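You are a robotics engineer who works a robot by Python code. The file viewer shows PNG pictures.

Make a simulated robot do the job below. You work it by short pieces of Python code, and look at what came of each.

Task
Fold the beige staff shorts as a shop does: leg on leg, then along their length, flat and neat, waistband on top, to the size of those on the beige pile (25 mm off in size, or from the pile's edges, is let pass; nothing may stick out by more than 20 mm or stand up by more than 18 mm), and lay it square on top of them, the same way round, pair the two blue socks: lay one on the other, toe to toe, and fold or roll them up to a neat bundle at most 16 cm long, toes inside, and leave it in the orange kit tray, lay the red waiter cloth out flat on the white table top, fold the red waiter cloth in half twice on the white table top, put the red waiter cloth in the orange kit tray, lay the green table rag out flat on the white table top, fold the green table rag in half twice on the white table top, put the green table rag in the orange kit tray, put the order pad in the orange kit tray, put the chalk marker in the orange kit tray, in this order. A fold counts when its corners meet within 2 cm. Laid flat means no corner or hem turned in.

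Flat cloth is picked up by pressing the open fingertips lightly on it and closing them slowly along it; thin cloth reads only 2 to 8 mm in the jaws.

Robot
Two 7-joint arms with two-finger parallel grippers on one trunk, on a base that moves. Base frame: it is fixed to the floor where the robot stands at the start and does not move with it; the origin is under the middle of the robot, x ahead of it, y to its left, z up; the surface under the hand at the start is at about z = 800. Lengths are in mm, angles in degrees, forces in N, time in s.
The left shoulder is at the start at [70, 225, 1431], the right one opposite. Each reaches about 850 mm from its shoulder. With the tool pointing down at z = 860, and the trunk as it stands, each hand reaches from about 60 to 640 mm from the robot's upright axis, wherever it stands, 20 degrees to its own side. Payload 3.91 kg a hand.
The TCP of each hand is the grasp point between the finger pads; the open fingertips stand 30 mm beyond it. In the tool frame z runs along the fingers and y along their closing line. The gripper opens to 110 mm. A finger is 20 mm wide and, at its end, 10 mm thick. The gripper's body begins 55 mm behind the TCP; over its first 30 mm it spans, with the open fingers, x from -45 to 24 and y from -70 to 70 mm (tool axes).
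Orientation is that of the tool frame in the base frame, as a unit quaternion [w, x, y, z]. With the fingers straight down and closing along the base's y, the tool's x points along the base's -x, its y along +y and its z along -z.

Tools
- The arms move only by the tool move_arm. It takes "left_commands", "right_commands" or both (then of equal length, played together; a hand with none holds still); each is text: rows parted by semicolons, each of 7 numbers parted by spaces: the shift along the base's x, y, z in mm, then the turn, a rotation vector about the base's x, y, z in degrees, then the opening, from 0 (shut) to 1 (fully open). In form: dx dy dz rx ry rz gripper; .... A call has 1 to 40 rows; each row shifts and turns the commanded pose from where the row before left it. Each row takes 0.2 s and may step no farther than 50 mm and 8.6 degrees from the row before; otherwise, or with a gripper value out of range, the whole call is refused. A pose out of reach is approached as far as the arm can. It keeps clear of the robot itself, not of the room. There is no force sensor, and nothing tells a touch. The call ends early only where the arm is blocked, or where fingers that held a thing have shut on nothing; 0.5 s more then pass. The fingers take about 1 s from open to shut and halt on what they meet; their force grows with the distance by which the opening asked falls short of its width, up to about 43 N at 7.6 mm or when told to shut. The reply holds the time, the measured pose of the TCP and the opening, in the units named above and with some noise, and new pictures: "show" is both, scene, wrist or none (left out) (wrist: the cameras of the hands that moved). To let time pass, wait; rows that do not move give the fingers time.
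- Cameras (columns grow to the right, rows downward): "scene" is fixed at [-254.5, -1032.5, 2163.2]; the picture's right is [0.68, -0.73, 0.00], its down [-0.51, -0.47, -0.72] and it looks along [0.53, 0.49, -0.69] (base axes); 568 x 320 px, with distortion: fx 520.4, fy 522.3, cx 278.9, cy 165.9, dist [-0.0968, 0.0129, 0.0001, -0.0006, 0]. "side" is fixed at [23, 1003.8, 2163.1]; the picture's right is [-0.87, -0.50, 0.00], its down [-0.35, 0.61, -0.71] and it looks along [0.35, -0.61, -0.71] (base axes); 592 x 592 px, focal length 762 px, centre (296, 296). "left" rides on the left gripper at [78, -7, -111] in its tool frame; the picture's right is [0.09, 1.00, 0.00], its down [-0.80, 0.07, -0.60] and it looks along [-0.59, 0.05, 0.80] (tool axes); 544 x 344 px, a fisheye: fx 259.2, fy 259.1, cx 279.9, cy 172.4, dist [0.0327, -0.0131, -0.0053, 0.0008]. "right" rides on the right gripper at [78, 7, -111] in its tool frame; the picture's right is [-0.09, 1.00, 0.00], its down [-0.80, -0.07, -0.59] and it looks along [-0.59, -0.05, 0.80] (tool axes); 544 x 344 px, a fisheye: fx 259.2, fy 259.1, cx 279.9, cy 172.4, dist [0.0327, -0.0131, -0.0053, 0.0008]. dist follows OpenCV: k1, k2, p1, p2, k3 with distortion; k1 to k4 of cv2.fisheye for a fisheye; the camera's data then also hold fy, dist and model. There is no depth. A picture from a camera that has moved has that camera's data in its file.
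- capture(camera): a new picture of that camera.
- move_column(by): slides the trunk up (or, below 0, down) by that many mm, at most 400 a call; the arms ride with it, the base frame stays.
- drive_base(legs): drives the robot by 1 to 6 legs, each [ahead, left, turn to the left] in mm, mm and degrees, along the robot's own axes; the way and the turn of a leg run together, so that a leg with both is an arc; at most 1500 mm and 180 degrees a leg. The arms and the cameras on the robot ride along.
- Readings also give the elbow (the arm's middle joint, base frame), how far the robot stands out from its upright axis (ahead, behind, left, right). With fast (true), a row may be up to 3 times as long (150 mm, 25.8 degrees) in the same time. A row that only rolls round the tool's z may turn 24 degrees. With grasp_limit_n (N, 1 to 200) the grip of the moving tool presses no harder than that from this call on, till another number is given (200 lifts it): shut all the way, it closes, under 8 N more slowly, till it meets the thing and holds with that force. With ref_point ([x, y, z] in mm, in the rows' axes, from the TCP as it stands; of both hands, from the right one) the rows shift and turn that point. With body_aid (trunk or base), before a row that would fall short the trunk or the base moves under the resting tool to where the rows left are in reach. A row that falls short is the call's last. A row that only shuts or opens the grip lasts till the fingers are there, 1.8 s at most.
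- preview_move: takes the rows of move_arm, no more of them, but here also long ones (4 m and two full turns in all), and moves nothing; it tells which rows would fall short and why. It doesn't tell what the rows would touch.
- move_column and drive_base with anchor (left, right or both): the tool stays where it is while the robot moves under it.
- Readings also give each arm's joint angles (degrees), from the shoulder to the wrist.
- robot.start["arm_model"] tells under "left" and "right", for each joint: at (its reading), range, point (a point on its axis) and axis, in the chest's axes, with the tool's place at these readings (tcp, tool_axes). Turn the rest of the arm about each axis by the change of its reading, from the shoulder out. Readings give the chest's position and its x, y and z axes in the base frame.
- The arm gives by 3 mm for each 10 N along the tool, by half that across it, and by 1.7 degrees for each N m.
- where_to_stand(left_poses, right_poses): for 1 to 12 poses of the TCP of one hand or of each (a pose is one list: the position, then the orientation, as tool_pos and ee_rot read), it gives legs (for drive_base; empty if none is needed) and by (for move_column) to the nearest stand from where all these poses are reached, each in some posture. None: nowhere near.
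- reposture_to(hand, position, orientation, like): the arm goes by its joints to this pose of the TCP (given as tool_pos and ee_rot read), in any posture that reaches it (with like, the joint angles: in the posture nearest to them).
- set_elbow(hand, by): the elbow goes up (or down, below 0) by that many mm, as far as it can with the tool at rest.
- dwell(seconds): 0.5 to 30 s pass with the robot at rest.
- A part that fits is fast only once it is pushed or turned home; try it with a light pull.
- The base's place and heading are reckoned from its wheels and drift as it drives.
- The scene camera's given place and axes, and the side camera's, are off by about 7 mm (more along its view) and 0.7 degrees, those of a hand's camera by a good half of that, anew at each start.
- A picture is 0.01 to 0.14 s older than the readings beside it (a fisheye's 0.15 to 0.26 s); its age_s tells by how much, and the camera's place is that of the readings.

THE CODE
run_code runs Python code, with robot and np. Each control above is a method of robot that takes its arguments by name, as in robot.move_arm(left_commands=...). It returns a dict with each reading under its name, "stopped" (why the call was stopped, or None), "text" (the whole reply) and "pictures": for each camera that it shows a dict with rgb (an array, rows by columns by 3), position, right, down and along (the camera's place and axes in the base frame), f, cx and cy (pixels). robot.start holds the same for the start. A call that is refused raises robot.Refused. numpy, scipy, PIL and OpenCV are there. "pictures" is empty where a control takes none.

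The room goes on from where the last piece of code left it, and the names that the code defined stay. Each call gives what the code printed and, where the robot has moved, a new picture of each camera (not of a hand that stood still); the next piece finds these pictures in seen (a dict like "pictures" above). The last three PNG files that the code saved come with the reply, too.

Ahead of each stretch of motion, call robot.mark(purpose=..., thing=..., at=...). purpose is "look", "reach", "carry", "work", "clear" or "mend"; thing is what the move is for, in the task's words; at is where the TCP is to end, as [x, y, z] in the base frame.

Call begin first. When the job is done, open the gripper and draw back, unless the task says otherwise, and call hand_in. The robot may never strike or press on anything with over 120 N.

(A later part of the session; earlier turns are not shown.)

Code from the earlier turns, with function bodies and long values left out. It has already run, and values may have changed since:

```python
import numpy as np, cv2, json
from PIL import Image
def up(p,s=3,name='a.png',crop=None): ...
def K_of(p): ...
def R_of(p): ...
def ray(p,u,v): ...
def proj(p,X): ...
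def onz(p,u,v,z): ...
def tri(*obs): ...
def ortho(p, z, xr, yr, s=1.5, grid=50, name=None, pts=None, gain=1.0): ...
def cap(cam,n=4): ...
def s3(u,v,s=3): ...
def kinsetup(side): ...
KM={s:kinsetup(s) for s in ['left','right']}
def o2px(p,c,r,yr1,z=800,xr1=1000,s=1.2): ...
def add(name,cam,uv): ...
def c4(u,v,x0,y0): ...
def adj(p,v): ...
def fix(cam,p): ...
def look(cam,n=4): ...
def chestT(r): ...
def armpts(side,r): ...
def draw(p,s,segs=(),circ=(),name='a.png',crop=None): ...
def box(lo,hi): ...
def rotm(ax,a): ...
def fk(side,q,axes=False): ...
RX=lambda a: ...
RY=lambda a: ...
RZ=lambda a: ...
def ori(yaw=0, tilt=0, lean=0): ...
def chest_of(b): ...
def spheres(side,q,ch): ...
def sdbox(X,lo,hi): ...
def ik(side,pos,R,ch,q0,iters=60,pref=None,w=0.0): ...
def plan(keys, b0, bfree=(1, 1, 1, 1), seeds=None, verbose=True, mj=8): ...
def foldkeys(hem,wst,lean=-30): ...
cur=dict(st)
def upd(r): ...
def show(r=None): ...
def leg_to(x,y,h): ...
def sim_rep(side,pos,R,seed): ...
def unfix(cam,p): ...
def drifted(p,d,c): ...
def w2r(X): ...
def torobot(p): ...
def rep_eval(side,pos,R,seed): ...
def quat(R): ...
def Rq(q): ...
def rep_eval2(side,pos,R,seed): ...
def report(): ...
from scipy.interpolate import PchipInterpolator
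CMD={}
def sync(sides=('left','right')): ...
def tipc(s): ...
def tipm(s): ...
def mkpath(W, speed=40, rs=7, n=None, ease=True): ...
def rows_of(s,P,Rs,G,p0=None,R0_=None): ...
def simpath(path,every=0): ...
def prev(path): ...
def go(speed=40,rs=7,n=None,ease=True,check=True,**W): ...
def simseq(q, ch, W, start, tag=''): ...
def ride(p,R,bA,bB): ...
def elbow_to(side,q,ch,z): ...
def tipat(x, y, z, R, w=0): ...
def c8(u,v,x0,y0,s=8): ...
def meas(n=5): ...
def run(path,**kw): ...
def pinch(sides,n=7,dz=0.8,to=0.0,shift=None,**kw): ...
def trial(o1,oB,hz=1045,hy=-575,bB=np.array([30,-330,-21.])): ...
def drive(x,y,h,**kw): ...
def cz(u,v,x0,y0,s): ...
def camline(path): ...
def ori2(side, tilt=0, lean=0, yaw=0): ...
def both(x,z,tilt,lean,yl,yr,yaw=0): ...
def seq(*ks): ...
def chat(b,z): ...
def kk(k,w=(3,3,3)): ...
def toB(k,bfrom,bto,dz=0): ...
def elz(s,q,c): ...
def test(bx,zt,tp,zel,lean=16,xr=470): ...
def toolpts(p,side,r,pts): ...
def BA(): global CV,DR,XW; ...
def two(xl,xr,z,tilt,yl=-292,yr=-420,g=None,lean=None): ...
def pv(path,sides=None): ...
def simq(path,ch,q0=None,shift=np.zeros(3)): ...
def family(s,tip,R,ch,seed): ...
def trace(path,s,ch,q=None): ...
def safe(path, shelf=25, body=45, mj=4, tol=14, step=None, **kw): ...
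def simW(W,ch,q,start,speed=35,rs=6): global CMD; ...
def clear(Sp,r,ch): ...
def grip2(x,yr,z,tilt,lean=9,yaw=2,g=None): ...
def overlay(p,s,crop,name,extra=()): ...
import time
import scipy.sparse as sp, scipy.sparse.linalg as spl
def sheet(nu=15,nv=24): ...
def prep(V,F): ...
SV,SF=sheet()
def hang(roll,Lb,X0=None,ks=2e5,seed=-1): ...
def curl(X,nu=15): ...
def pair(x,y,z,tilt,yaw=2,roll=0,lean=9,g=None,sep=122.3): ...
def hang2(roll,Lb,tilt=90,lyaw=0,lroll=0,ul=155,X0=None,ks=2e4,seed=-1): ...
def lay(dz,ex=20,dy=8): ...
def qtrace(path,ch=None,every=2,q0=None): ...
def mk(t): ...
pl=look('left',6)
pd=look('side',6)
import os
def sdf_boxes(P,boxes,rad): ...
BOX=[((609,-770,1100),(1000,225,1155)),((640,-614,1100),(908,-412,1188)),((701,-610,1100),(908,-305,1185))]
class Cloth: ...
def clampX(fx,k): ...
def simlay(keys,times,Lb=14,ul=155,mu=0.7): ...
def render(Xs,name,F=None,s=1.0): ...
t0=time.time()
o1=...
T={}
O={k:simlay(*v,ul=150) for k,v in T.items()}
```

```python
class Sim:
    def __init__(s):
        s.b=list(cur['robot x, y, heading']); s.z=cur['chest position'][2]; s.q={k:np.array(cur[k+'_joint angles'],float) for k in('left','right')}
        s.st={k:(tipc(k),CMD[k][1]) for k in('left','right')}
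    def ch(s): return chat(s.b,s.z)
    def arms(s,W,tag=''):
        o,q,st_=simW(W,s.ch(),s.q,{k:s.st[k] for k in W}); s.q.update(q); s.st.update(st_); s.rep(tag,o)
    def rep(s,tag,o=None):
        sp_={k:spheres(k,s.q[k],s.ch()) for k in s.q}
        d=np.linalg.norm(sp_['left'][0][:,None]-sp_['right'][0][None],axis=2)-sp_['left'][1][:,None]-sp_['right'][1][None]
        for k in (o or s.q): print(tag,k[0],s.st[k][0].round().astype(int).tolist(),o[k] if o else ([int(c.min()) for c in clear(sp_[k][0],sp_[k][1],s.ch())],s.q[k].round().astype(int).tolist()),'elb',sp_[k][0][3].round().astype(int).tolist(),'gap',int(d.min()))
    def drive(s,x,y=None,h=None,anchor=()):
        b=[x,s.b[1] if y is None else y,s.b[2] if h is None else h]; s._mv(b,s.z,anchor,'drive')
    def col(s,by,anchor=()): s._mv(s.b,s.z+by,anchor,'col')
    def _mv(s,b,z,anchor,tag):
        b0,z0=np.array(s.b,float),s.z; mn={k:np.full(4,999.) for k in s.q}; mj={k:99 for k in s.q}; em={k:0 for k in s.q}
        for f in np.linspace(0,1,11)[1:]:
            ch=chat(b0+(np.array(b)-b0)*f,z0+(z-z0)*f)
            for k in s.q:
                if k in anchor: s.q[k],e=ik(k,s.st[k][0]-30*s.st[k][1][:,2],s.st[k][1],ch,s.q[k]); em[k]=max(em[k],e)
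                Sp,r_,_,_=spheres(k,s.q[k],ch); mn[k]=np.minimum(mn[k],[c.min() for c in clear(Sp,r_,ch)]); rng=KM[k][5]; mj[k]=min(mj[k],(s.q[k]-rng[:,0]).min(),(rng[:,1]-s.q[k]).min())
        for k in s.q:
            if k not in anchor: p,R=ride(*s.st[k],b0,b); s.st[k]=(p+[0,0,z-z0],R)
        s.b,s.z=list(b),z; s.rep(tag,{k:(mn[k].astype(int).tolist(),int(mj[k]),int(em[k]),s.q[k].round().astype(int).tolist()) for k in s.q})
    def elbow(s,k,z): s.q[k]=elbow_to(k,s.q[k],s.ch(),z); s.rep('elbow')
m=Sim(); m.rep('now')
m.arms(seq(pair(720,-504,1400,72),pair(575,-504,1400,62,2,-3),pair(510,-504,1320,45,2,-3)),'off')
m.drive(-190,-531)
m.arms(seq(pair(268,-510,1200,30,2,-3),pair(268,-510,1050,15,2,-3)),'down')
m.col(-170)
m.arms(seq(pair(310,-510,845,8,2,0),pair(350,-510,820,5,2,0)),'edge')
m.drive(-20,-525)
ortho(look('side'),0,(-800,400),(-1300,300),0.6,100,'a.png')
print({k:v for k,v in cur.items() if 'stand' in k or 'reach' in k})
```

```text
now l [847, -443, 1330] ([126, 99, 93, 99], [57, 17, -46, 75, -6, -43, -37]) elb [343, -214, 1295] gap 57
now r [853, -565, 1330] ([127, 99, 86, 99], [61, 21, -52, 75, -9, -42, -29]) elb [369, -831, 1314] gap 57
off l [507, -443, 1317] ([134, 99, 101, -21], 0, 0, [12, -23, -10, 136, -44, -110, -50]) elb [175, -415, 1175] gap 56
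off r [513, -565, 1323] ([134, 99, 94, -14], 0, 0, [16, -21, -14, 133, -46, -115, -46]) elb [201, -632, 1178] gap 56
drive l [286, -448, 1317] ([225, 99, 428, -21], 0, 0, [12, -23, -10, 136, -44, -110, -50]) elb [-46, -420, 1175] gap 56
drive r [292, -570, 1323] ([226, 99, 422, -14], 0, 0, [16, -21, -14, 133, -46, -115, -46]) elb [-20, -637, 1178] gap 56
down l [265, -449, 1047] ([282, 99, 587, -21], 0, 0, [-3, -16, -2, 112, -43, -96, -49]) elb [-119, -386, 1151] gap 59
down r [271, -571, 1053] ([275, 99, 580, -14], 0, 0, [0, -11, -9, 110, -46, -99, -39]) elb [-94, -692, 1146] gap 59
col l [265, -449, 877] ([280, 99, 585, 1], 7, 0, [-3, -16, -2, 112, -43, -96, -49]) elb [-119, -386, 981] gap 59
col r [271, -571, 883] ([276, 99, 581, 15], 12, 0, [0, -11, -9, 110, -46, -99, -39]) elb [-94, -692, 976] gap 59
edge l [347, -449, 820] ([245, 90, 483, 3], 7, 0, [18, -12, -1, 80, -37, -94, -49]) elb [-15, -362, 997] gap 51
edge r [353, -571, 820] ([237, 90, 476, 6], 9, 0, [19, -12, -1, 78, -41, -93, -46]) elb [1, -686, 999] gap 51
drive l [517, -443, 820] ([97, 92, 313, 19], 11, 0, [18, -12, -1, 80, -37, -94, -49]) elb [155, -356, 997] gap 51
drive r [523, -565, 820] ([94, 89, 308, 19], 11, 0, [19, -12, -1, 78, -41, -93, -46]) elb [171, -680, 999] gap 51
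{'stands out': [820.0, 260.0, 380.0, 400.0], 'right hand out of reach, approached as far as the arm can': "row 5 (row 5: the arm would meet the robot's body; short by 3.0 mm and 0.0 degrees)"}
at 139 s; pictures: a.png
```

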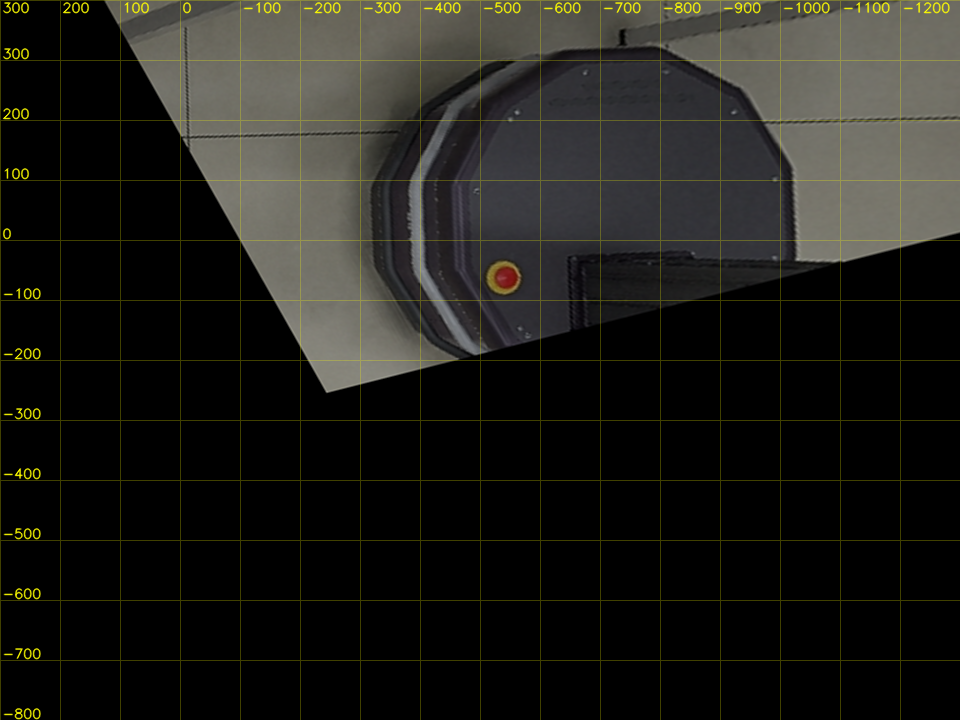

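```python
m=Sim()
m.drive(-220,-534)
m.arms(seq(pair(440,-512,1300,66,2,-2),pair(300,-512,1230,50,2,-3),pair(268,-512,1120,32,2,-3),pair(272,-512,1030,18,2,-2)),'down')
m.col(-160)
m.arms(seq(pair(330,-510,835,10,2,0)),'edge')
m.drive(-30,-527)
m.arms(seq(pair(520,-504,812,3,2,0)),'edge')
print()
m=Sim()
m.drive(-220,-534)
m.elbow('left',1370); m.elbow('right',1370)
m.arms(seq(pair(440,-512,1300,60,2,-2),pair(300,-512,1230,42,2,-3),pair(268,-512,1120,27,2,-3),pair(272,-512,1030,15,2,-2)),'down')
```

```text
drive l [596, -451, 1330] ([126, 99, 118, 99], 40, 0, [57, 17, -46, 75, -6, -43, -37]) elb [92, -223, 1295] gap 57
drive r [602, -573, 1330] ([127, 99, 111, 99], 44, 0, [61, 21, -52, 75, -9, -42, -29]) elb [118, -839, 1314] gap 57
down l [269, -451, 1028] ([176, 99, 355, 26], 14, 0, [2, -8, -5, 105, -44, -88, -42]) elb [-125, -348, 1144] gap 64
down r [275, -573, 1032] ([173, 99, 348, 32], 17, 0, [6, -6, -9, 102, -52, -91, -30]) elb [-92, -719, 1146] gap 64
col l [269, -451, 868] ([282, 99, 587, 27], 15, 0, [2, -8, -5, 105, -44, -88, -42]) elb [-125, -348, 984] gap 64
col r [275, -573, 872] ([275, 99, 580, 32], 17, 0, [6, -6, -9, 102, -52, -91, -30]) elb [-92, -719, 986] gap 64
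edge l [327, -449, 835] ([267, 99, 514, 24], 13, 0, [17, -9, -3, 82, -41, -89, -45]) elb [-50, -350, 1002] gap 59
edge r [333, -571, 835] ([261, 99, 507, 26], 14, 0, [20, -8, -4, 79, -49, -88, -36]) elb [-23, -708, 1008] gap 59
drive l [517, -442, 835] ([106, 99, 325, 28], 14, 0, [17, -9, -3, 82, -41, -89, -45]) elb [140, -343, 1002] gap 59
drive r [523, -564, 835] ([94, 99, 314, 32], 15, 0, [20, -8, -4, 79, -49, -88, -36]) elb [167, -701, 1008] gap 59
edge l [517, -443, 812] ([98, 84, 309, 28], 12, 0, [22, -10, 0, 72, -40, -91, -47]) elb [164, -346, 1014] gap 64
edge r [523, -565, 812] ([92, 84, 302, 30], 13, 0, [24, -10, 0, 69, -48, -90, -38]) elb [185, -692, 1019] gap 64

drive l [596, -451, 1330] ([126, 99, 118, 99], 40, 0, [57, 17, -46, 75, -6, -43, -37]) elb [92, -223, 1295] gap 57
drive r [602, -573, 1330] ([127, 99, 111, 99], 44, 0, [61, 21, -52, 75, -9, -42, -29]) elb [118, -839, 1314] gap 57
elbow l [596, -451, 1330] ([174, 99, 344, 99], [74, 26, -72, 75, -12, -40, -7]) elb [108, -184, 1369] gap 57
elbow r [602, -573, 1330] ([170, 99, 337, 99], [61, 21, -52, 75, -9, -42, -29]) elb [118, -839, 1314] gap 57
elbow l [596, -451, 1330] ([174, 99, 344, 99], [74, 26, -72, 75, -12, -40, -7]) elb [108, -184, 1369] gap 57
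elbow r [602, -573, 1330] ([170, 99, 337, 99], [74, 26, -71, 75, -12, -39, -8]) elb [130, -863, 1370] gap 57
down l [269, -451, 1028] ([177, 99, 355, 99], 0, 0, [56, 35, -73, 99, -71, -33, 48]) elb [53, -142, 1301] gap 52
down r [275, -573, 1032] ([174, 99, 348, 99], 0, 0, [71, 31, -89, 98, -68, -27, 58]) elb [116, -884, 1354] gap 52
at 139 s; pictures: none, as the robot has not moved
```

```python
import io,contextlib
def quiet(f,*a,**k):
    with contextlib.redirect_stdout(io.StringIO()): return f(*a,**k)
for ts in ((72,62,45,25),(74,70,55,35),(70,56,38,22)):
    print(ts)
    m=Sim(); quiet(m.drive,-220,-534)
    m.arms(seq(pair(440,-512,1300,ts[0],2,-2),pair(300,-512,1230,ts[1],2,-3),pair(268,-512,1120,ts[2],2,-3),pair(272,-512,1030,ts[3],2,-2)),'down')
    quiet(m.col,-160)
    m.arms(seq(pair(330,-510,835,12,2,0)),'edge')
    quiet(m.drive,-30,-527)
    m.arms(seq(pair(520,-504,812,3,2,0)),'end')
```

```text
(72, 62, 45, 25)
down l [269, -451, 1028] ([176, 99, 355, 65], 11, 0, [0, 4, -14, 108, -41, -78, -34]) elb [-138, -289, 1140] gap 60
down r [275, -573, 1032] ([172, 99, 348, 70], 12, 0, [2, 6, -21, 108, -30, -82, -40]) elb [-111, -779, 1142] gap 60
edge l [327, -449, 835] ([270, 99, 518, 33], 15, 0, [17, -7, -5, 83, -44, -87, -41]) elb [-50, -340, 1001] gap 57
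edge r [333, -571, 835] ([264, 98, 511, 28], 15, 0, [16, -8, -7, 84, -33, -87, -49]) elb [-42, -708, 1000] gap 57
end l [517, -443, 812] ([98, 84, 309, 30], 12, 0, [22, -10, 0, 71, -43, -91, -43]) elb [164, -346, 1014] gap 59
end r [523, -565, 812] ([92, 84, 302, 25], 12, 0, [22, -11, -2, 72, -33, -91, -52]) elb [175, -686, 1015] gap 59
(74, 70, 55, 35)
down l [269, -451, 1028] ([175, 99, 355, 99], 13, 0, [14, 34, -43, 113, -32, -62, -6]) elb [-86, -147, 1194] gap 59
down r [275, -573, 1032] ([171, 99, 348, 99], 13, 0, [9, 26, -39, 112, -21, -70, -25]) elb [-79, -874, 1171] gap 59
edge l [327, -449, 835] ([270, 99, 518, 80], 4, 0, [28, 4, -16, 74, -79, -73, 4]) elb [0, -285, 1024] gap 56
edge r [333, -571, 835] ([264, 98, 511, 33], 16, 0, [18, -7, -6, 82, -46, -86, -37]) elb [-32, -713, 1003] gap 56
end l [517, -443, 812] ([90, 84, 309, 79], 1, 0, [35, 1, -13, 58, -82, -74, 3]) elb [221, -291, 1045] gap 61
end r [523, -565, 812] ([92, 84, 302, 30], 12, 0, [24, -10, -1, 70, -46, -90, -40]) elb [185, -691, 1019] gap 61
(70, 56, 38, 22)
down l [269, -451, 1028] ([176, 99, 355, 45], 12, 0, [0, -3, -10, 107, -38, -83, -43]) elb [-137, -324, 1140] gap 58
down r [275, -573, 1032] ([172, 99, 348, 55], 13, 0, [4, 1, -16, 106, -39, -85, -36]) elb [-101, -754, 1142] gap 58
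edge l [327, -449, 835] ([270, 99, 518, 30], 15, 0, [15, -8, -5, 84, -37, -87, -47]) elb [-59, -346, 998] gap 63
edge r [333, -571, 835] ([264, 98, 511, 30], 15, 0, [17, -7, -6, 83, -40, -87, -43]) elb [-37, -713, 1001] gap 63
end l [517, -443, 812] ([98, 84, 309, 27], 12, 0, [21, -11, -1, 73, -36, -91, -50]) elb [159, -352, 1012] gap 50
end r [523, -565, 812] ([93, 84, 302, 27], 12, 0, [22, -11, -1, 71, -40, -91, -46]) elb [175, -686, 1015] gap 50
at 139 s; pictures: none, as the robot has not moved
```

```python
m=Sim(); quiet(m.drive,-220,-534)
W1=seq(pair(440,-512,1300,72,2,-2),pair(300,-512,1230,64,2,-3),pair(268,-512,1120,50,2,-3),pair(272,-512,1030,38,2,-2))
m.arms(W1,'down')
quiet(m.col,-160)
m.arms(seq(pair(330,-510,838,32,2,0)),'edge')
quiet(m.drive,-30,-527)
m.arms(seq(pair(520,-504,818,28,2,0)),'end')
```

```text
down l [269, -451, 1028] ([176, 99, 355, 99], 11, 0, [11, 34, -44, 114, -18, -61, -18]) elb [-100, -147, 1191] gap 59
down r [275, -573, 1032] ([172, 99, 348, 99], 12, 0, [14, 33, -48, 113, -16, -67, -20]) elb [-60, -904, 1191] gap 59
edge l [327, -449, 838] ([304, 81, 561, 99], 33, 0, [17, 22, -36, 97, -33, -61, -19]) elb [-63, -201, 1014] gap 51
edge r [333, -571, 838] ([298, 79, 554, 99], 34, 0, [16, 20, -36, 96, -30, -62, -22]) elb [-44, -844, 1010] gap 51
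end l [517, -443, 818] ([169, 58, 362, 99], 41, 0, [17, 19, -34, 92, -37, -62, -18]) elb [130, -208, 1010] gap 56
end r [523, -565, 818] ([166, 58, 356, 99], 40, 0, [16, 17, -33, 91, -34, -63, -22]) elb [147, -822, 1006] gap 56
at 139 s; pictures: none, as the robot has not moved
```

```python
W1=seq(pair(420,-512,1322,74,2,-2),pair(290,-512,1300,70,2,-3),pair(256,-512,1220,62,2,-3),pair(256,-512,1120,50,2,-3),pair(262,-512,1030,38,2,-2))
m=Sim(); quiet(m.drive,-240,-535); m.arms(W1,'down')
robot.mark(purpose='mend',thing='beige staff shorts',at=[245,-451,1050])
r=drive(-240,-535,2)
print(r['stopped'],tipm('left'),tipm('right'))
```

```text
down l [259, -451, 1028] ([186, 99, 376, 99], 6, 0, [16, 36, -47, 112, -22, -60, -11]) elb [-101, -139, 1202] gap 59
down r [265, -573, 1032] ([183, 99, 368, 99], 7, 0, [18, 33, -50, 111, -21, -66, -14]) elb [-64, -904, 1197] gap 59
left [552.3, -447.8, 1337.6] w 6.7 q [57.4, 17.1, -46.5, 74.7, -5.7, -43.3, -36.9]
right [557.6, -580.2, 1338.6] w 6.7 q [61.1, 21.1, -52.0, 74.9, -8.8, -41.8, -28.7]
base [-233.2, -532.4, 1.5] chest [-227.6, -531.7, 1439.3] t 141.3
None [ 581.05937154 -451.61563828 1329.96197322] [ 586.05581838 -574.56304108 1330.95205293]
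at 142 s; pictures: scene, right, left, side
```

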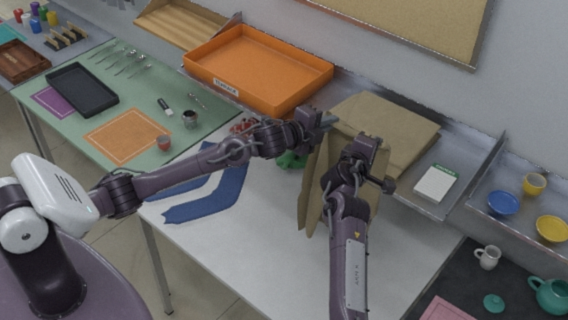

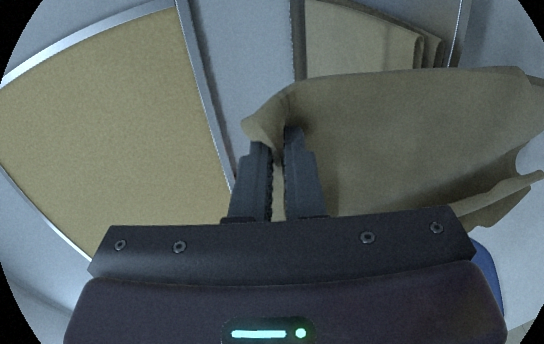

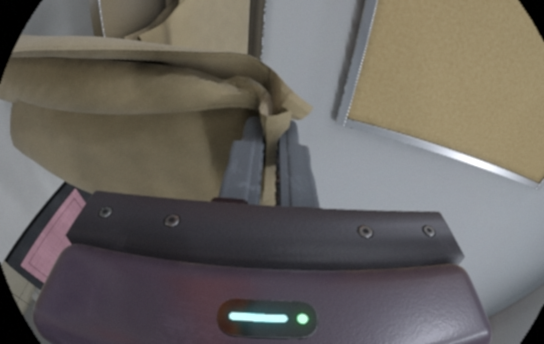

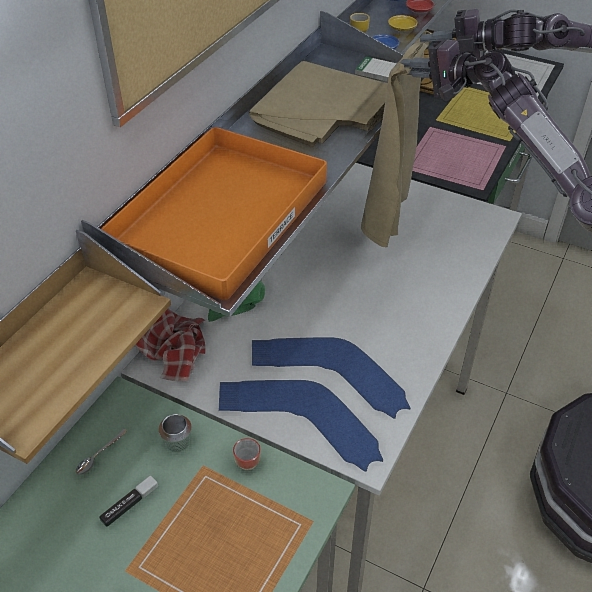

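```python
W1=seq(pair(420,-512,1322,74,2,-2),pair(292,-512,1300,71,2,-3),pair(260,-512,1220,63,2,-3),pair(260,-512,1120,51,2,-3),pair(266,-512,1030,38,2,-2))
path=mkpath(W1,speed=[34,28,28,34,34],rs=6); print(simq(path,chestT(cur)))
r=safe(path,mj=5)
r=upd(robot.move_column(by=-160)); sync(); show()
m=Sim(); m.arms(seq(pair(300,-511,850,34,2,0),pair(350,-510,832,32,2,0)),'edge')
```

```text
{'left': ([183, 99, 371, 99], 6, 0, [19, 38, -51, 113, -23, -60, -7]), 'right': ([182, 99, 365, 99], 6, 0, [19, 34, -51, 112, -22, -66, -12])}
left tip [ 262.6 -450.6 1027.1] err [-0.2  0.4 -0.7] w 6.5 q [20, 39, -52, 114, -23, -60, -6]
right tip [ 269.6 -572.5 1031.5] err [ 0.5  0.6 -0.6] w 6.7 q [20, 34, -52, 112, -22, -66, -11]
left [244.1, -445.7, 891.3] w 6.5 q [20.2, 39.4, -52.6, 113.6, -23.5, -59.8, -4.8]
right [251.2, -577.3, 895.6] w 6.7 q [20.1, 34.5, -51.7, 112.3, -23.0, -65.9, -10.4]
base [-233.0, -532.4, 1.5] chest [-229.9, -531.5, 1278.5] t 153.3
edge l [347, -449, 832] ([291, 69, 541, 99], 34, 0, [28, 25, -46, 89, -37, -55, -6]) elb [-28, -187, 1040] gap 57
edge r [353, -571, 832] ([285, 68, 534, 99], 35, 0, [26, 22, -42, 88, -35, -57, -13]) elb [-16, -851, 1032] gap 57
at 154 s; pictures: scene, right, left, side
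```

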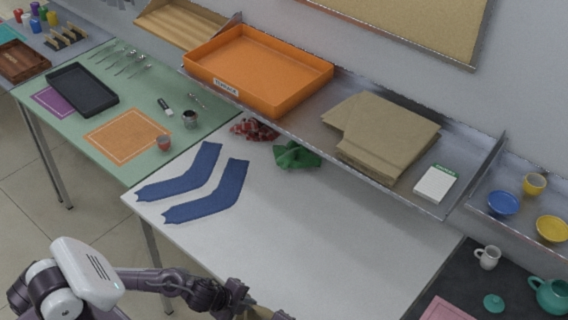

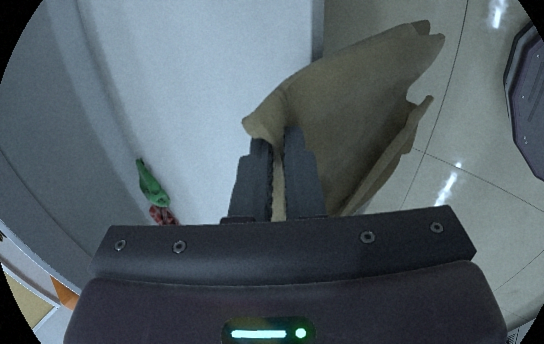

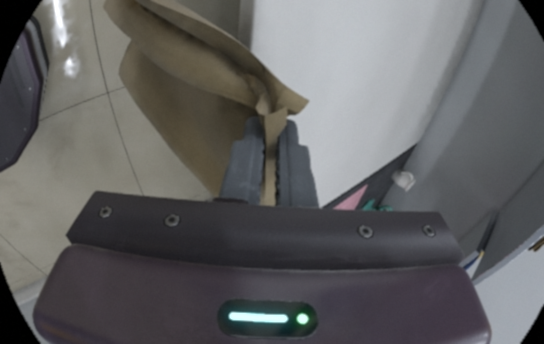

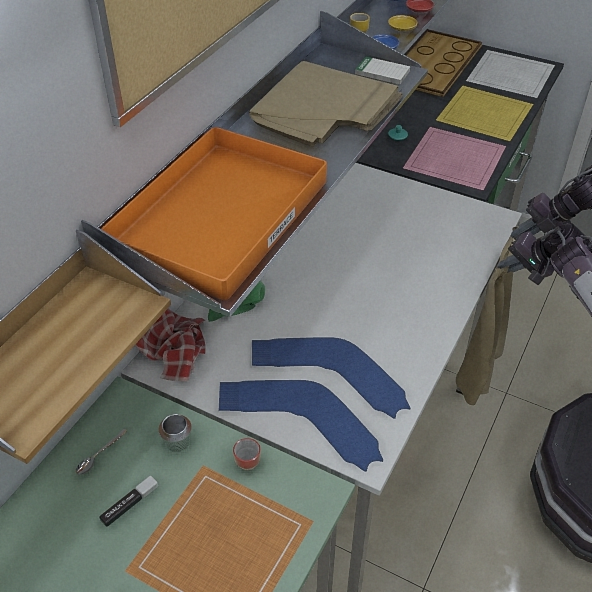

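```python
robot.mark(purpose='mend',thing='beige staff shorts',at=[505,-443,850])
path=mkpath(seq(pair(300,-511,845,34,2,0),pair(345,-510,828,31,2,0)),speed=24,rs=5)
r=safe(path)
r=drive(-52,-527,1.5)
print(tipm('left'),tipm('right'))
pd=look('side'); ps=look('scene')
ortho(pd,805,(230,650),(-720,-220),2,50,'a.png',gain=1.2)
up(ps,4,'b.png',(200,170,440,320))
```

```text
left tip [ 341.3 -449.3  827.5] err [-0.5 -0.5 -0.4] w 6.5 q [28, 25, -45, 89, -39, -56, -6]
right tip [ 348.1 -571.   828.3] err [ 0.1 -0.1  0.3] w 6.7 q [25, 22, -41, 88, -37, -57, -12]
left [505.1, -438.7, 852.6] w 6.5 q [27.7, 24.8, -44.7, 89.4, -38.7, -56.1, -5.7]
right [512.3, -569.6, 852.7] w 6.7 q [25.5, 21.7, -41.4, 88.5, -36.4, -57.1, -12.1]
base [-55.6, -523.3, 1.5] chest [-49.9, -525.7, 1278.5] t 159.3
[ 520.46700544 -442.67794859  827.14354564] [ 527.33712827 -564.24753138  827.29850687]
at 160 s; pictures: scene, right, left, side, a.png, b.png
```

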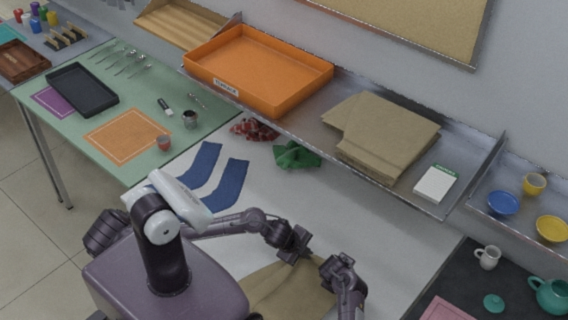

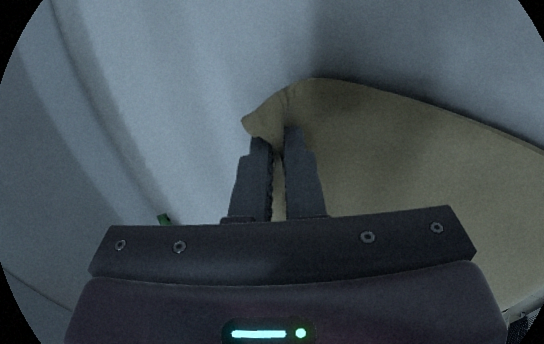

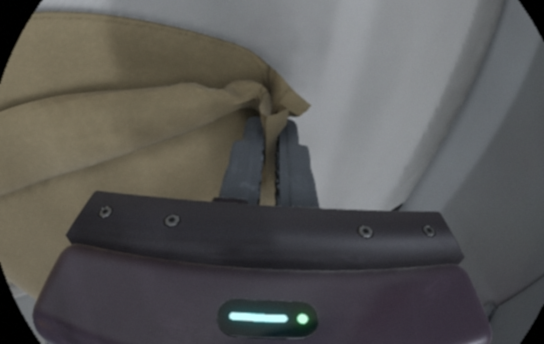

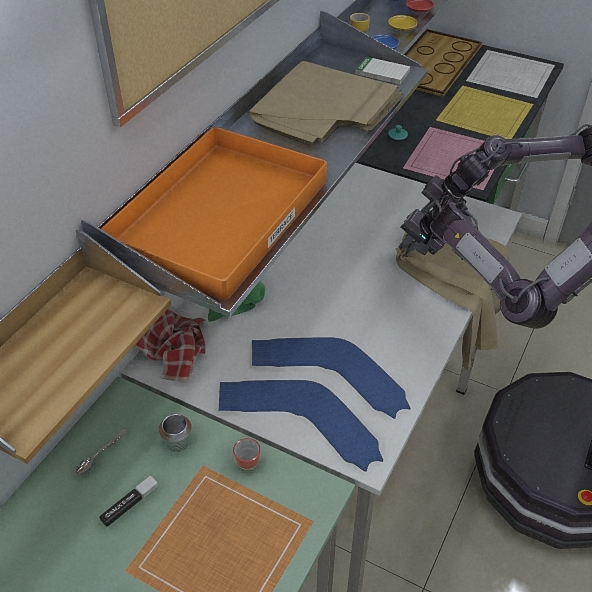

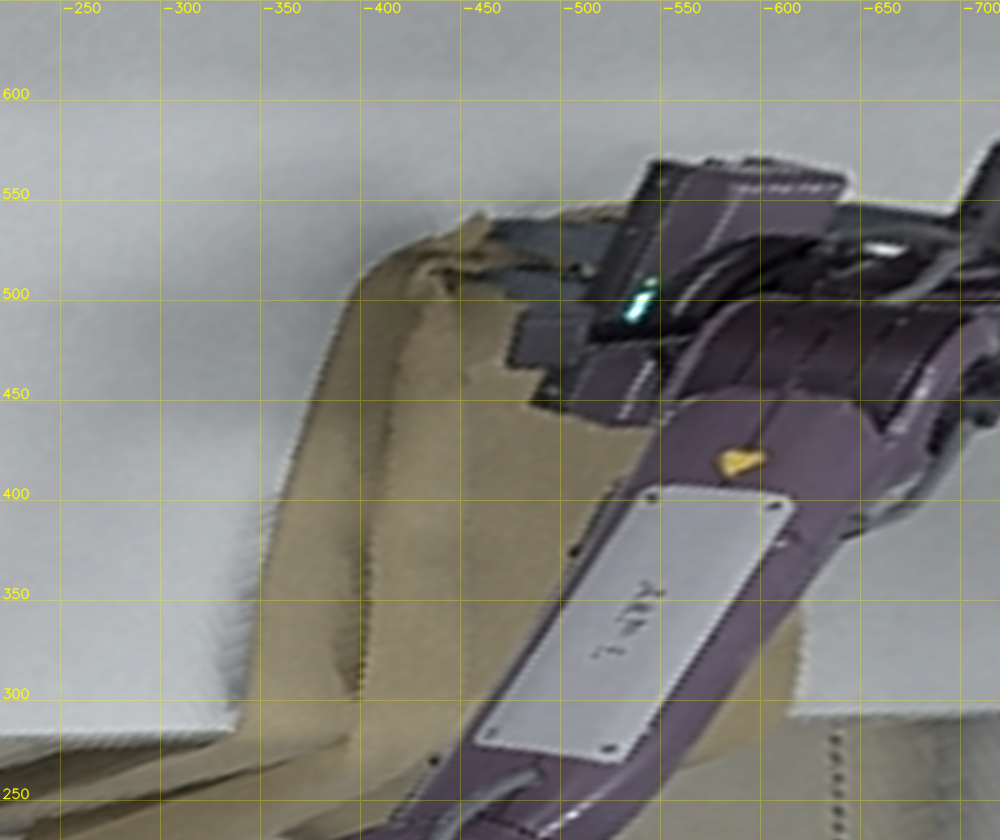

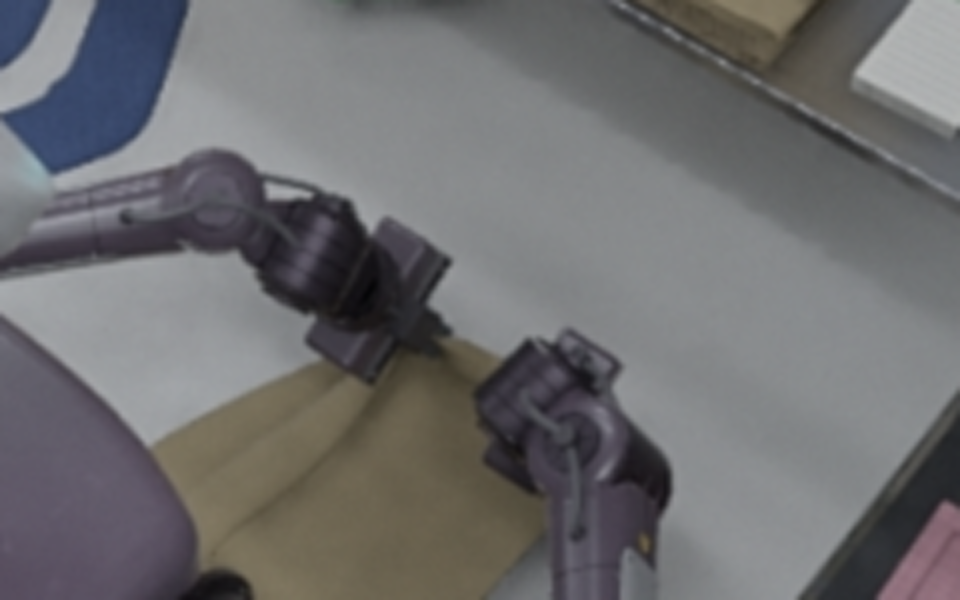

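```python
for bx,cz in ((60,0),(90,-30),(60,-30)):
    print('----',bx,cz)
    m=Sim(); quiet(m.drive,bx,-521); 
    if cz: quiet(m.col,cz)
    m.arms(seq(pair(625,-501,818,28,2,0)),'in')
    m.arms({'left':[((665,-435,840),ori2('left',25,12,2)),((600,-440,870),ori2('left',18,14,2))]},'rel')
    m.arms({'left':[((500,-470,812),ori2('left',15,8,2)),((430,-330,810),ori2('left',15,0,2))]},'sweep')
    m.arms({'left':[((560,-400,870),ori2('left',10,12,2)),((650,-425,803),ori2('left',-3,15,2))]},'pinch')
```

```text
---- 60 0
in l [622, -440, 818] ([97, 58, 253, 99], 41, 0, [27, 24, -43, 88, -43, -56, -4]) elb [262, -180, 1037] gap 60
in r [628, -562, 818] ([95, 58, 246, 99], 43, 0, [24, 20, -39, 87, -40, -58, -11]) elb [270, -830, 1025] gap 60
rel l [600, -440, 870] ([21, 68, 207, 99], 3, 0, [29, 15, -25, 87, -81, -59, 15]) elb [280, -220, 1033] gap 77
sweep l [430, -330, 810] ([44, 69, 274, 91], 0, 0, [-10, 12, -3, 115, -84, -80, 2]) elb [92, -233, 986] gap 168
pinch l [650, -425, 803] ([24, 74, 164, -17], 0, 0, [38, -8, 10, 47, -49, -86, -43]) elb [324, -326, 1057] gap 85
---- 90 -30
in l [622, -440, 818] ([94, 41, 232, 99], 32, 0, [22, 24, -38, 97, -52, -62, 2]) elb [271, -179, 996] gap 55
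in r [628, -562, 818] ([94, 41, 225, 99], 35, 0, [20, 20, -34, 97, -49, -64, -6]) elb [282, -832, 987] gap 55
rel l [600, -440, 870] ([1, 68, 207, 99], 0, 0, [39, 27, -42, 97, -84, -45, 37]) elb [335, -164, 1046] gap 71
sweep l [430, -330, 810] ([24, 69, 274, 99], 0, 0, [39, 56, -70, 126, -76, -48, 58]) elb [269, -52, 1111] gap 170
pinch l [650, -425, 803] ([-36, 74, 164, 99], 0, 0, [62, 18, -68, 52, -79, -13, 27]) elb [413, -211, 1120] gap 85
---- 60 -30
in l [622, -440, 818] ([96, 41, 252, 99], 33, 0, [26, 22, -38, 91, -51, -60, -1]) elb [260, -189, 1002] gap 56
in r [628, -562, 818] ([95, 41, 245, 99], 35, 0, [24, 18, -34, 90, -48, -62, -8]) elb [271, -822, 993] gap 56
rel l [600, -440, 870] ([12, 68, 207, 99], 0, 0, [41, 24, -40, 90, -82, -46, 31]) elb [317, -178, 1049] gap 76
sweep l [430, -330, 810] ([28, 69, 274, 99], 0, 0, [37, 53, -64, 121, -78, -47, 54]) elb [243, -61, 1099] gap 170
pinch l [650, -425, 803] ([-34, 74, 164, 99], 0, 0, [66, 11, -69, 36, -78, -11, 19]) elb [399, -247, 1135] gap 88
at 160 s; pictures: none, as the robot has not moved
```

```python
for ln in (9,18,28):
    print('---- lean',ln)
    m=Sim()
    quiet(m.arms,seq(pair(535,-503,818,28,2,0)),'in')
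    m.arms({'left':[((572,-438,835),ori2('left',27,10,2)),((530,-445,870),ori2('left',25,10,2))]},'rel')
    m.arms({'left':[((430,-480,812),ori2('left',25,5,2)),((400,-330,810),ori2('left',25,0,2))]},'sweep')
    m.arms({'left':[((480,-390,860),ori2('left',15,ln,2)),((555,-425,803),ori2('left',-2,ln,2))]},'pinch')
    F_=family('left',(555,-425,803),ori2('left',-2,ln,2),m.ch(),m.q['left'])
    F_.sort(key=lambda q:q[6])
    for q in F_[::6]:
        Sp,r_,_,_=spheres('left',q,m.ch()); print('   ',q.round().astype(int).tolist(),[int(c.min()) for c in clear(Sp,r_,m.ch())],Sp[3].round())
```

```text
---- lean 9
rel l [530, -445, 870] ([116, 63, 305, 99], 21, 0, [32, 16, -32, 84, -62, -61, 3]) elb [176, -219, 1041] gap 65
sweep l [400, -330, 810] ([142, 55, 362, 99], 24, 0, [11, 42, -37, 109, -51, -61, 8]) elb [64, -102, 1055] gap 162
pinch l [555, -425, 803] ([30, 73, 261, 99], 0, 0, [66, -3, -44, 8, -69, -38, -7]) elb [288, -318, 1171] gap 73
    [39, -14, -1, 47, 21, -87, -101] [77, 76, 261, 53] [ 209. -362. 1064.]
    [37, -12, 0, 49, 8, -88, -89] [77, 76, 261, 54] [ 205. -354. 1059.]
    [37, -11, 0, 49, -6, -88, -77] [77, 76, 261, 57] [ 205. -347. 1058.]
    [38, -9, 1, 47, -19, -87, -66] [77, 76, 261, 62] [ 210. -339. 1060.]
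    [40, -8, 1, 44, -32, -86, -54] [77, 76, 261, 70] [ 218. -330. 1066.]
    [43, -6, 0, 40, -43, -82, -42] [77, 76, 261, 81] [ 229. -320. 1076.]
    [47, -3, -5, 33, -53, -77, -31] [77, 76, 261, 92] [ 243. -309. 1092.]
    [52, -1, -12, 27, -60, -69, -22] [74, 76, 261, 99] [ 258. -300. 1111.]
    [57, 0, -22, 21, -65, -60, -15] [59, 76, 261, 99] [ 271. -298. 1132.]
    [62, -1, -33, 15, -67, -49, -10] [45, 76, 261, 99] [ 281. -303. 1153.]
    [68, -5, -48, 3, -68, -33, -7] [29, 76, 261, 99] [ 292. -328. 1183.]
---- lean 18
rel l [530, -445, 870] ([116, 63, 305, 99], 21, 0, [32, 16, -32, 84, -62, -61, 3]) elb [176, -219, 1041] gap 65
sweep l [400, -330, 810] ([142, 55, 362, 99], 24, 0, [11, 42, -37, 109, -51, -61, 8]) elb [64, -102, 1055] gap 162
pinch l [555, -425, 803] ([50, 73, 262, 99], 0, 0, [61, 2, -32, 14, -70, -40, -13]) elb [280, -289, 1149] gap 93
    [39, -16, 11, 48, 23, -87, -111] [85, 73, 262, 50] [ 209. -370. 1067.]
    [37, -15, 11, 50, 10, -88, -99] [85, 73, 262, 49] [ 203. -363. 1060.]
    [37, -13, 12, 50, -3, -88, -87] [85, 73, 262, 51] [ 202. -357. 1057.]
    [37, -12, 13, 49, -17, -87, -75] [85, 73, 262, 56] [ 205. -348. 1057.]
    [39, -10, 13, 46, -30, -86, -63] [85, 73, 262, 63] [ 211. -338. 1061.]
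    [41, -7, 12, 42, -42, -83, -51] [85, 73, 262, 74] [ 221. -325. 1068.]
    [44, -4, 8, 36, -52, -78, -40] [85, 73, 262, 86] [ 233. -310. 1079.]
    [48, -1, 1, 30, -60, -71, -31] [85, 73, 262, 99] [ 247. -296. 1095.]
    [53, 1, -9, 24, -65, -61, -23] [82, 73, 262, 99] [ 260. -286. 1114.]
    [57, 2, -20, 19, -68, -51, -17] [66, 73, 262, 99] [ 271. -283. 1133.]
    [61, 2, -31, 14, -70, -40, -13] [52, 73, 262, 99] [ 280. -287. 1151.]
    [68, -2, -49, 2, -70, -22, -10] [35, 73, 262, 99] [ 292. -313. 1180.]
---- lean 28
rel l [530, -445, 870] ([116, 63, 305, 99], 21, 0, [32, 16, -32, 84, -62, -61, 3]) elb [176, -219, 1041] gap 65
sweep l [400, -330, 810] ([142, 55, 362, 99], 24, 0, [11, 42, -37, 109, -51, -61, 8]) elb [64, -102, 1055] gap 162
pinch l [555, -425, 803] ([62, 62, 263, 99], 0, 0, [64, 3, -24, 2, -68, -34, -24]) elb [286, -281, 1165] gap 118
    [40, -17, 24, 48, 15, -87, -112] [100, 62, 262, 50] [ 210. -371. 1069.]
    [39, -16, 25, 49, 2, -88, -100] [100, 62, 262, 49] [ 207. -366. 1064.]
    [38, -15, 26, 48, -12, -88, -88] [100, 62, 262, 52] [ 207. -358. 1062.]
    [39, -13, 26, 46, -25, -87, -76] [100, 62, 263, 58] [ 210. -348. 1062.]
    [40, -10, 25, 42, -37, -84, -65] [100, 62, 262, 67] [ 217. -334. 1065.]
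    [43, -7, 23, 37, -48, -80, -53] [100, 62, 263, 80] [ 226. -317. 1073.]
    [46, -3, 17, 30, -57, -74, -43] [100, 62, 263, 94] [ 238. -298. 1085.]
    [50, 1, 8, 24, -63, -65, -35] [100, 62, 263, 99] [ 250. -282. 1101.]
    [54, 3, -3, 17, -66, -55, -29] [99, 62, 262, 99] [ 263. -274. 1120.]
    [59, 4, -14, 11, -68, -44, -25] [85, 62, 262, 99] [ 274. -273. 1140.]
    [63, 3, -23, 4, -68, -35, -24] [74, 62, 263, 99] [ 284. -280. 1160.]
at 160 s; pictures: none, as the robot has not moved
```

```python
for bx,dz in ((-10,-40),(10,-40),(10,-80),(-10,-80)):
    print('----',bx,dz)
    m=Sim(); quiet(m.drive,bx,-522); quiet(m.col,dz,('left','right'))
    x0=m.st['right'][0][0]-3
    quiet(m.arms,seq(pair(min(x0,560),-503,818,28,2,0)),'in')
    m.arms({'left':[((597,-438,835),ori2('left',27,10,2)),((555,-445,865),ori2('left',27,10,2))]},'rel')
    m.arms({'left':[((450,-480,812),ori2('left',25,5,2)),((420,-330,810),ori2('left',25,0,2))]},'sweep')
    m.arms({'left':[((540,-400,850),ori2('left',25,12,2)),((590,-425,840),ori2('left',15,12,2)),((580,-428,803),ori2('left',-7,12,2))]},'pinch')
```

```text
---- -10 -40
rel l [555, -445, 865] ([98, 63, 280, 99], 11, 0, [28, 14, -26, 92, -73, -67, 10]) elb [207, -226, 989] gap 61
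sweep l [420, -330, 810] ([130, 55, 341, 99], 12, 0, [3, 34, -21, 117, -71, -68, 15]) elb [83, -132, 987] gap 162
pinch l [580, -428, 803] ([12, 65, 227, 99], 0, 0, [67, 1, -45, 15, -82, -34, 5]) elb [336, -296, 1135] gap 82
---- 10 -40
rel l [555, -445, 865] ([95, 63, 280, 99], 7, 0, [26, 14, -25, 96, -76, -68, 13]) elb [218, -226, 984] gap 63
sweep l [420, -330, 810] ([126, 55, 341, 99], 9, 0, [1, 37, -22, 121, -70, -68, 17]) elb [93, -119, 995] gap 163
pinch l [580, -428, 803] ([0, 65, 226, 99], 0, 0, [67, 9, -66, 35, -84, -16, 21]) elb [352, -258, 1130] gap 82
---- 10 -80
rel l [555, -445, 865] ([87, 63, 280, 18], 0, 0, [18, -13, 1, 99, -84, -93, -9]) elb [186, -359, 927] gap 61
sweep l [420, -330, 810] ([136, 55, 341, 22], 0, 0, [-10, -5, 9, 125, -84, -90, -16]) elb [43, -318, 901] gap 169
pinch l [580, -428, 803] ([55, 65, 227, -10], 1, 0, [39, -19, 23, 60, -56, -111, -39]) elb [271, -379, 989] gap 78
---- -10 -80
rel l [555, -445, 865] ([87, 63, 280, 99], 0, 0, [44, 23, -42, 94, -83, -54, 34]) elb [258, -184, 1007] gap 64
sweep l [420, -330, 810] ([106, 55, 341, 99], 0, 0, [54, 55, -75, 123, -73, -47, 56]) elb [203, -56, 1093] gap 165
pinch l [580, -428, 803] ([-9, 65, 226, 99], 0, 0, [76, 6, -80, 31, -84, 0, 24]) elb [346, -275, 1130] gap 75
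at 160 s; pictures: none, as the robot has not moved
```

```python
k0=pair(532,-503,819,27,1.5,0)
W={'left':[k0['left'],((533,-441,820),None,.2),((566,-440,836),ori2('left',27,10,1.5),.24),((548,-436,876),ori2('left',26,10,1.5),.24)],'right':[k0['right'],(None,),(None,),(None,)]}
path=mkpath(W,speed=[8,1,14,22],rs=4); print(len(path['left'][0]),simq(path,chestT(cur)))
robot.mark(purpose='mend',thing='beige staff shorts',at=[535,-431,902])
r=safe(path)
pl=look('left'); pd=look('side'); ps=look('scene')
up(pl,3,'a.png',(0,0,420,300))
ortho(pd,807,(230,650),(-720,-220),2,50,'b.png',gain=1.2)
ortho(pl,807,(250,620),(-620,-280),2.6,50,'c.png',gain=1.2)
```

```text
12 {'left': ([110, 60, 311, 99], 22, 0, [34, 17, -32, 82, -61, -59, 0]), 'right': ([159, 60, 342, 99], 40, 0, [28, 17, -38, 82, -42, -58, -11])}
left tip [ 547.7 -435.8  876.6] err [-0.3  0.1  0.5] w 26.9 q [34, 18, -32, 83, -62, -59, 1]
right tip [ 534.5 -564.1  819.1] err [-0.1  0.   0.1] w 6.7 q [27, 18, -38, 83, -42, -59, -11]
at 164 s; pictures: scene, right, left, side, a.png, b.png, c.png
```

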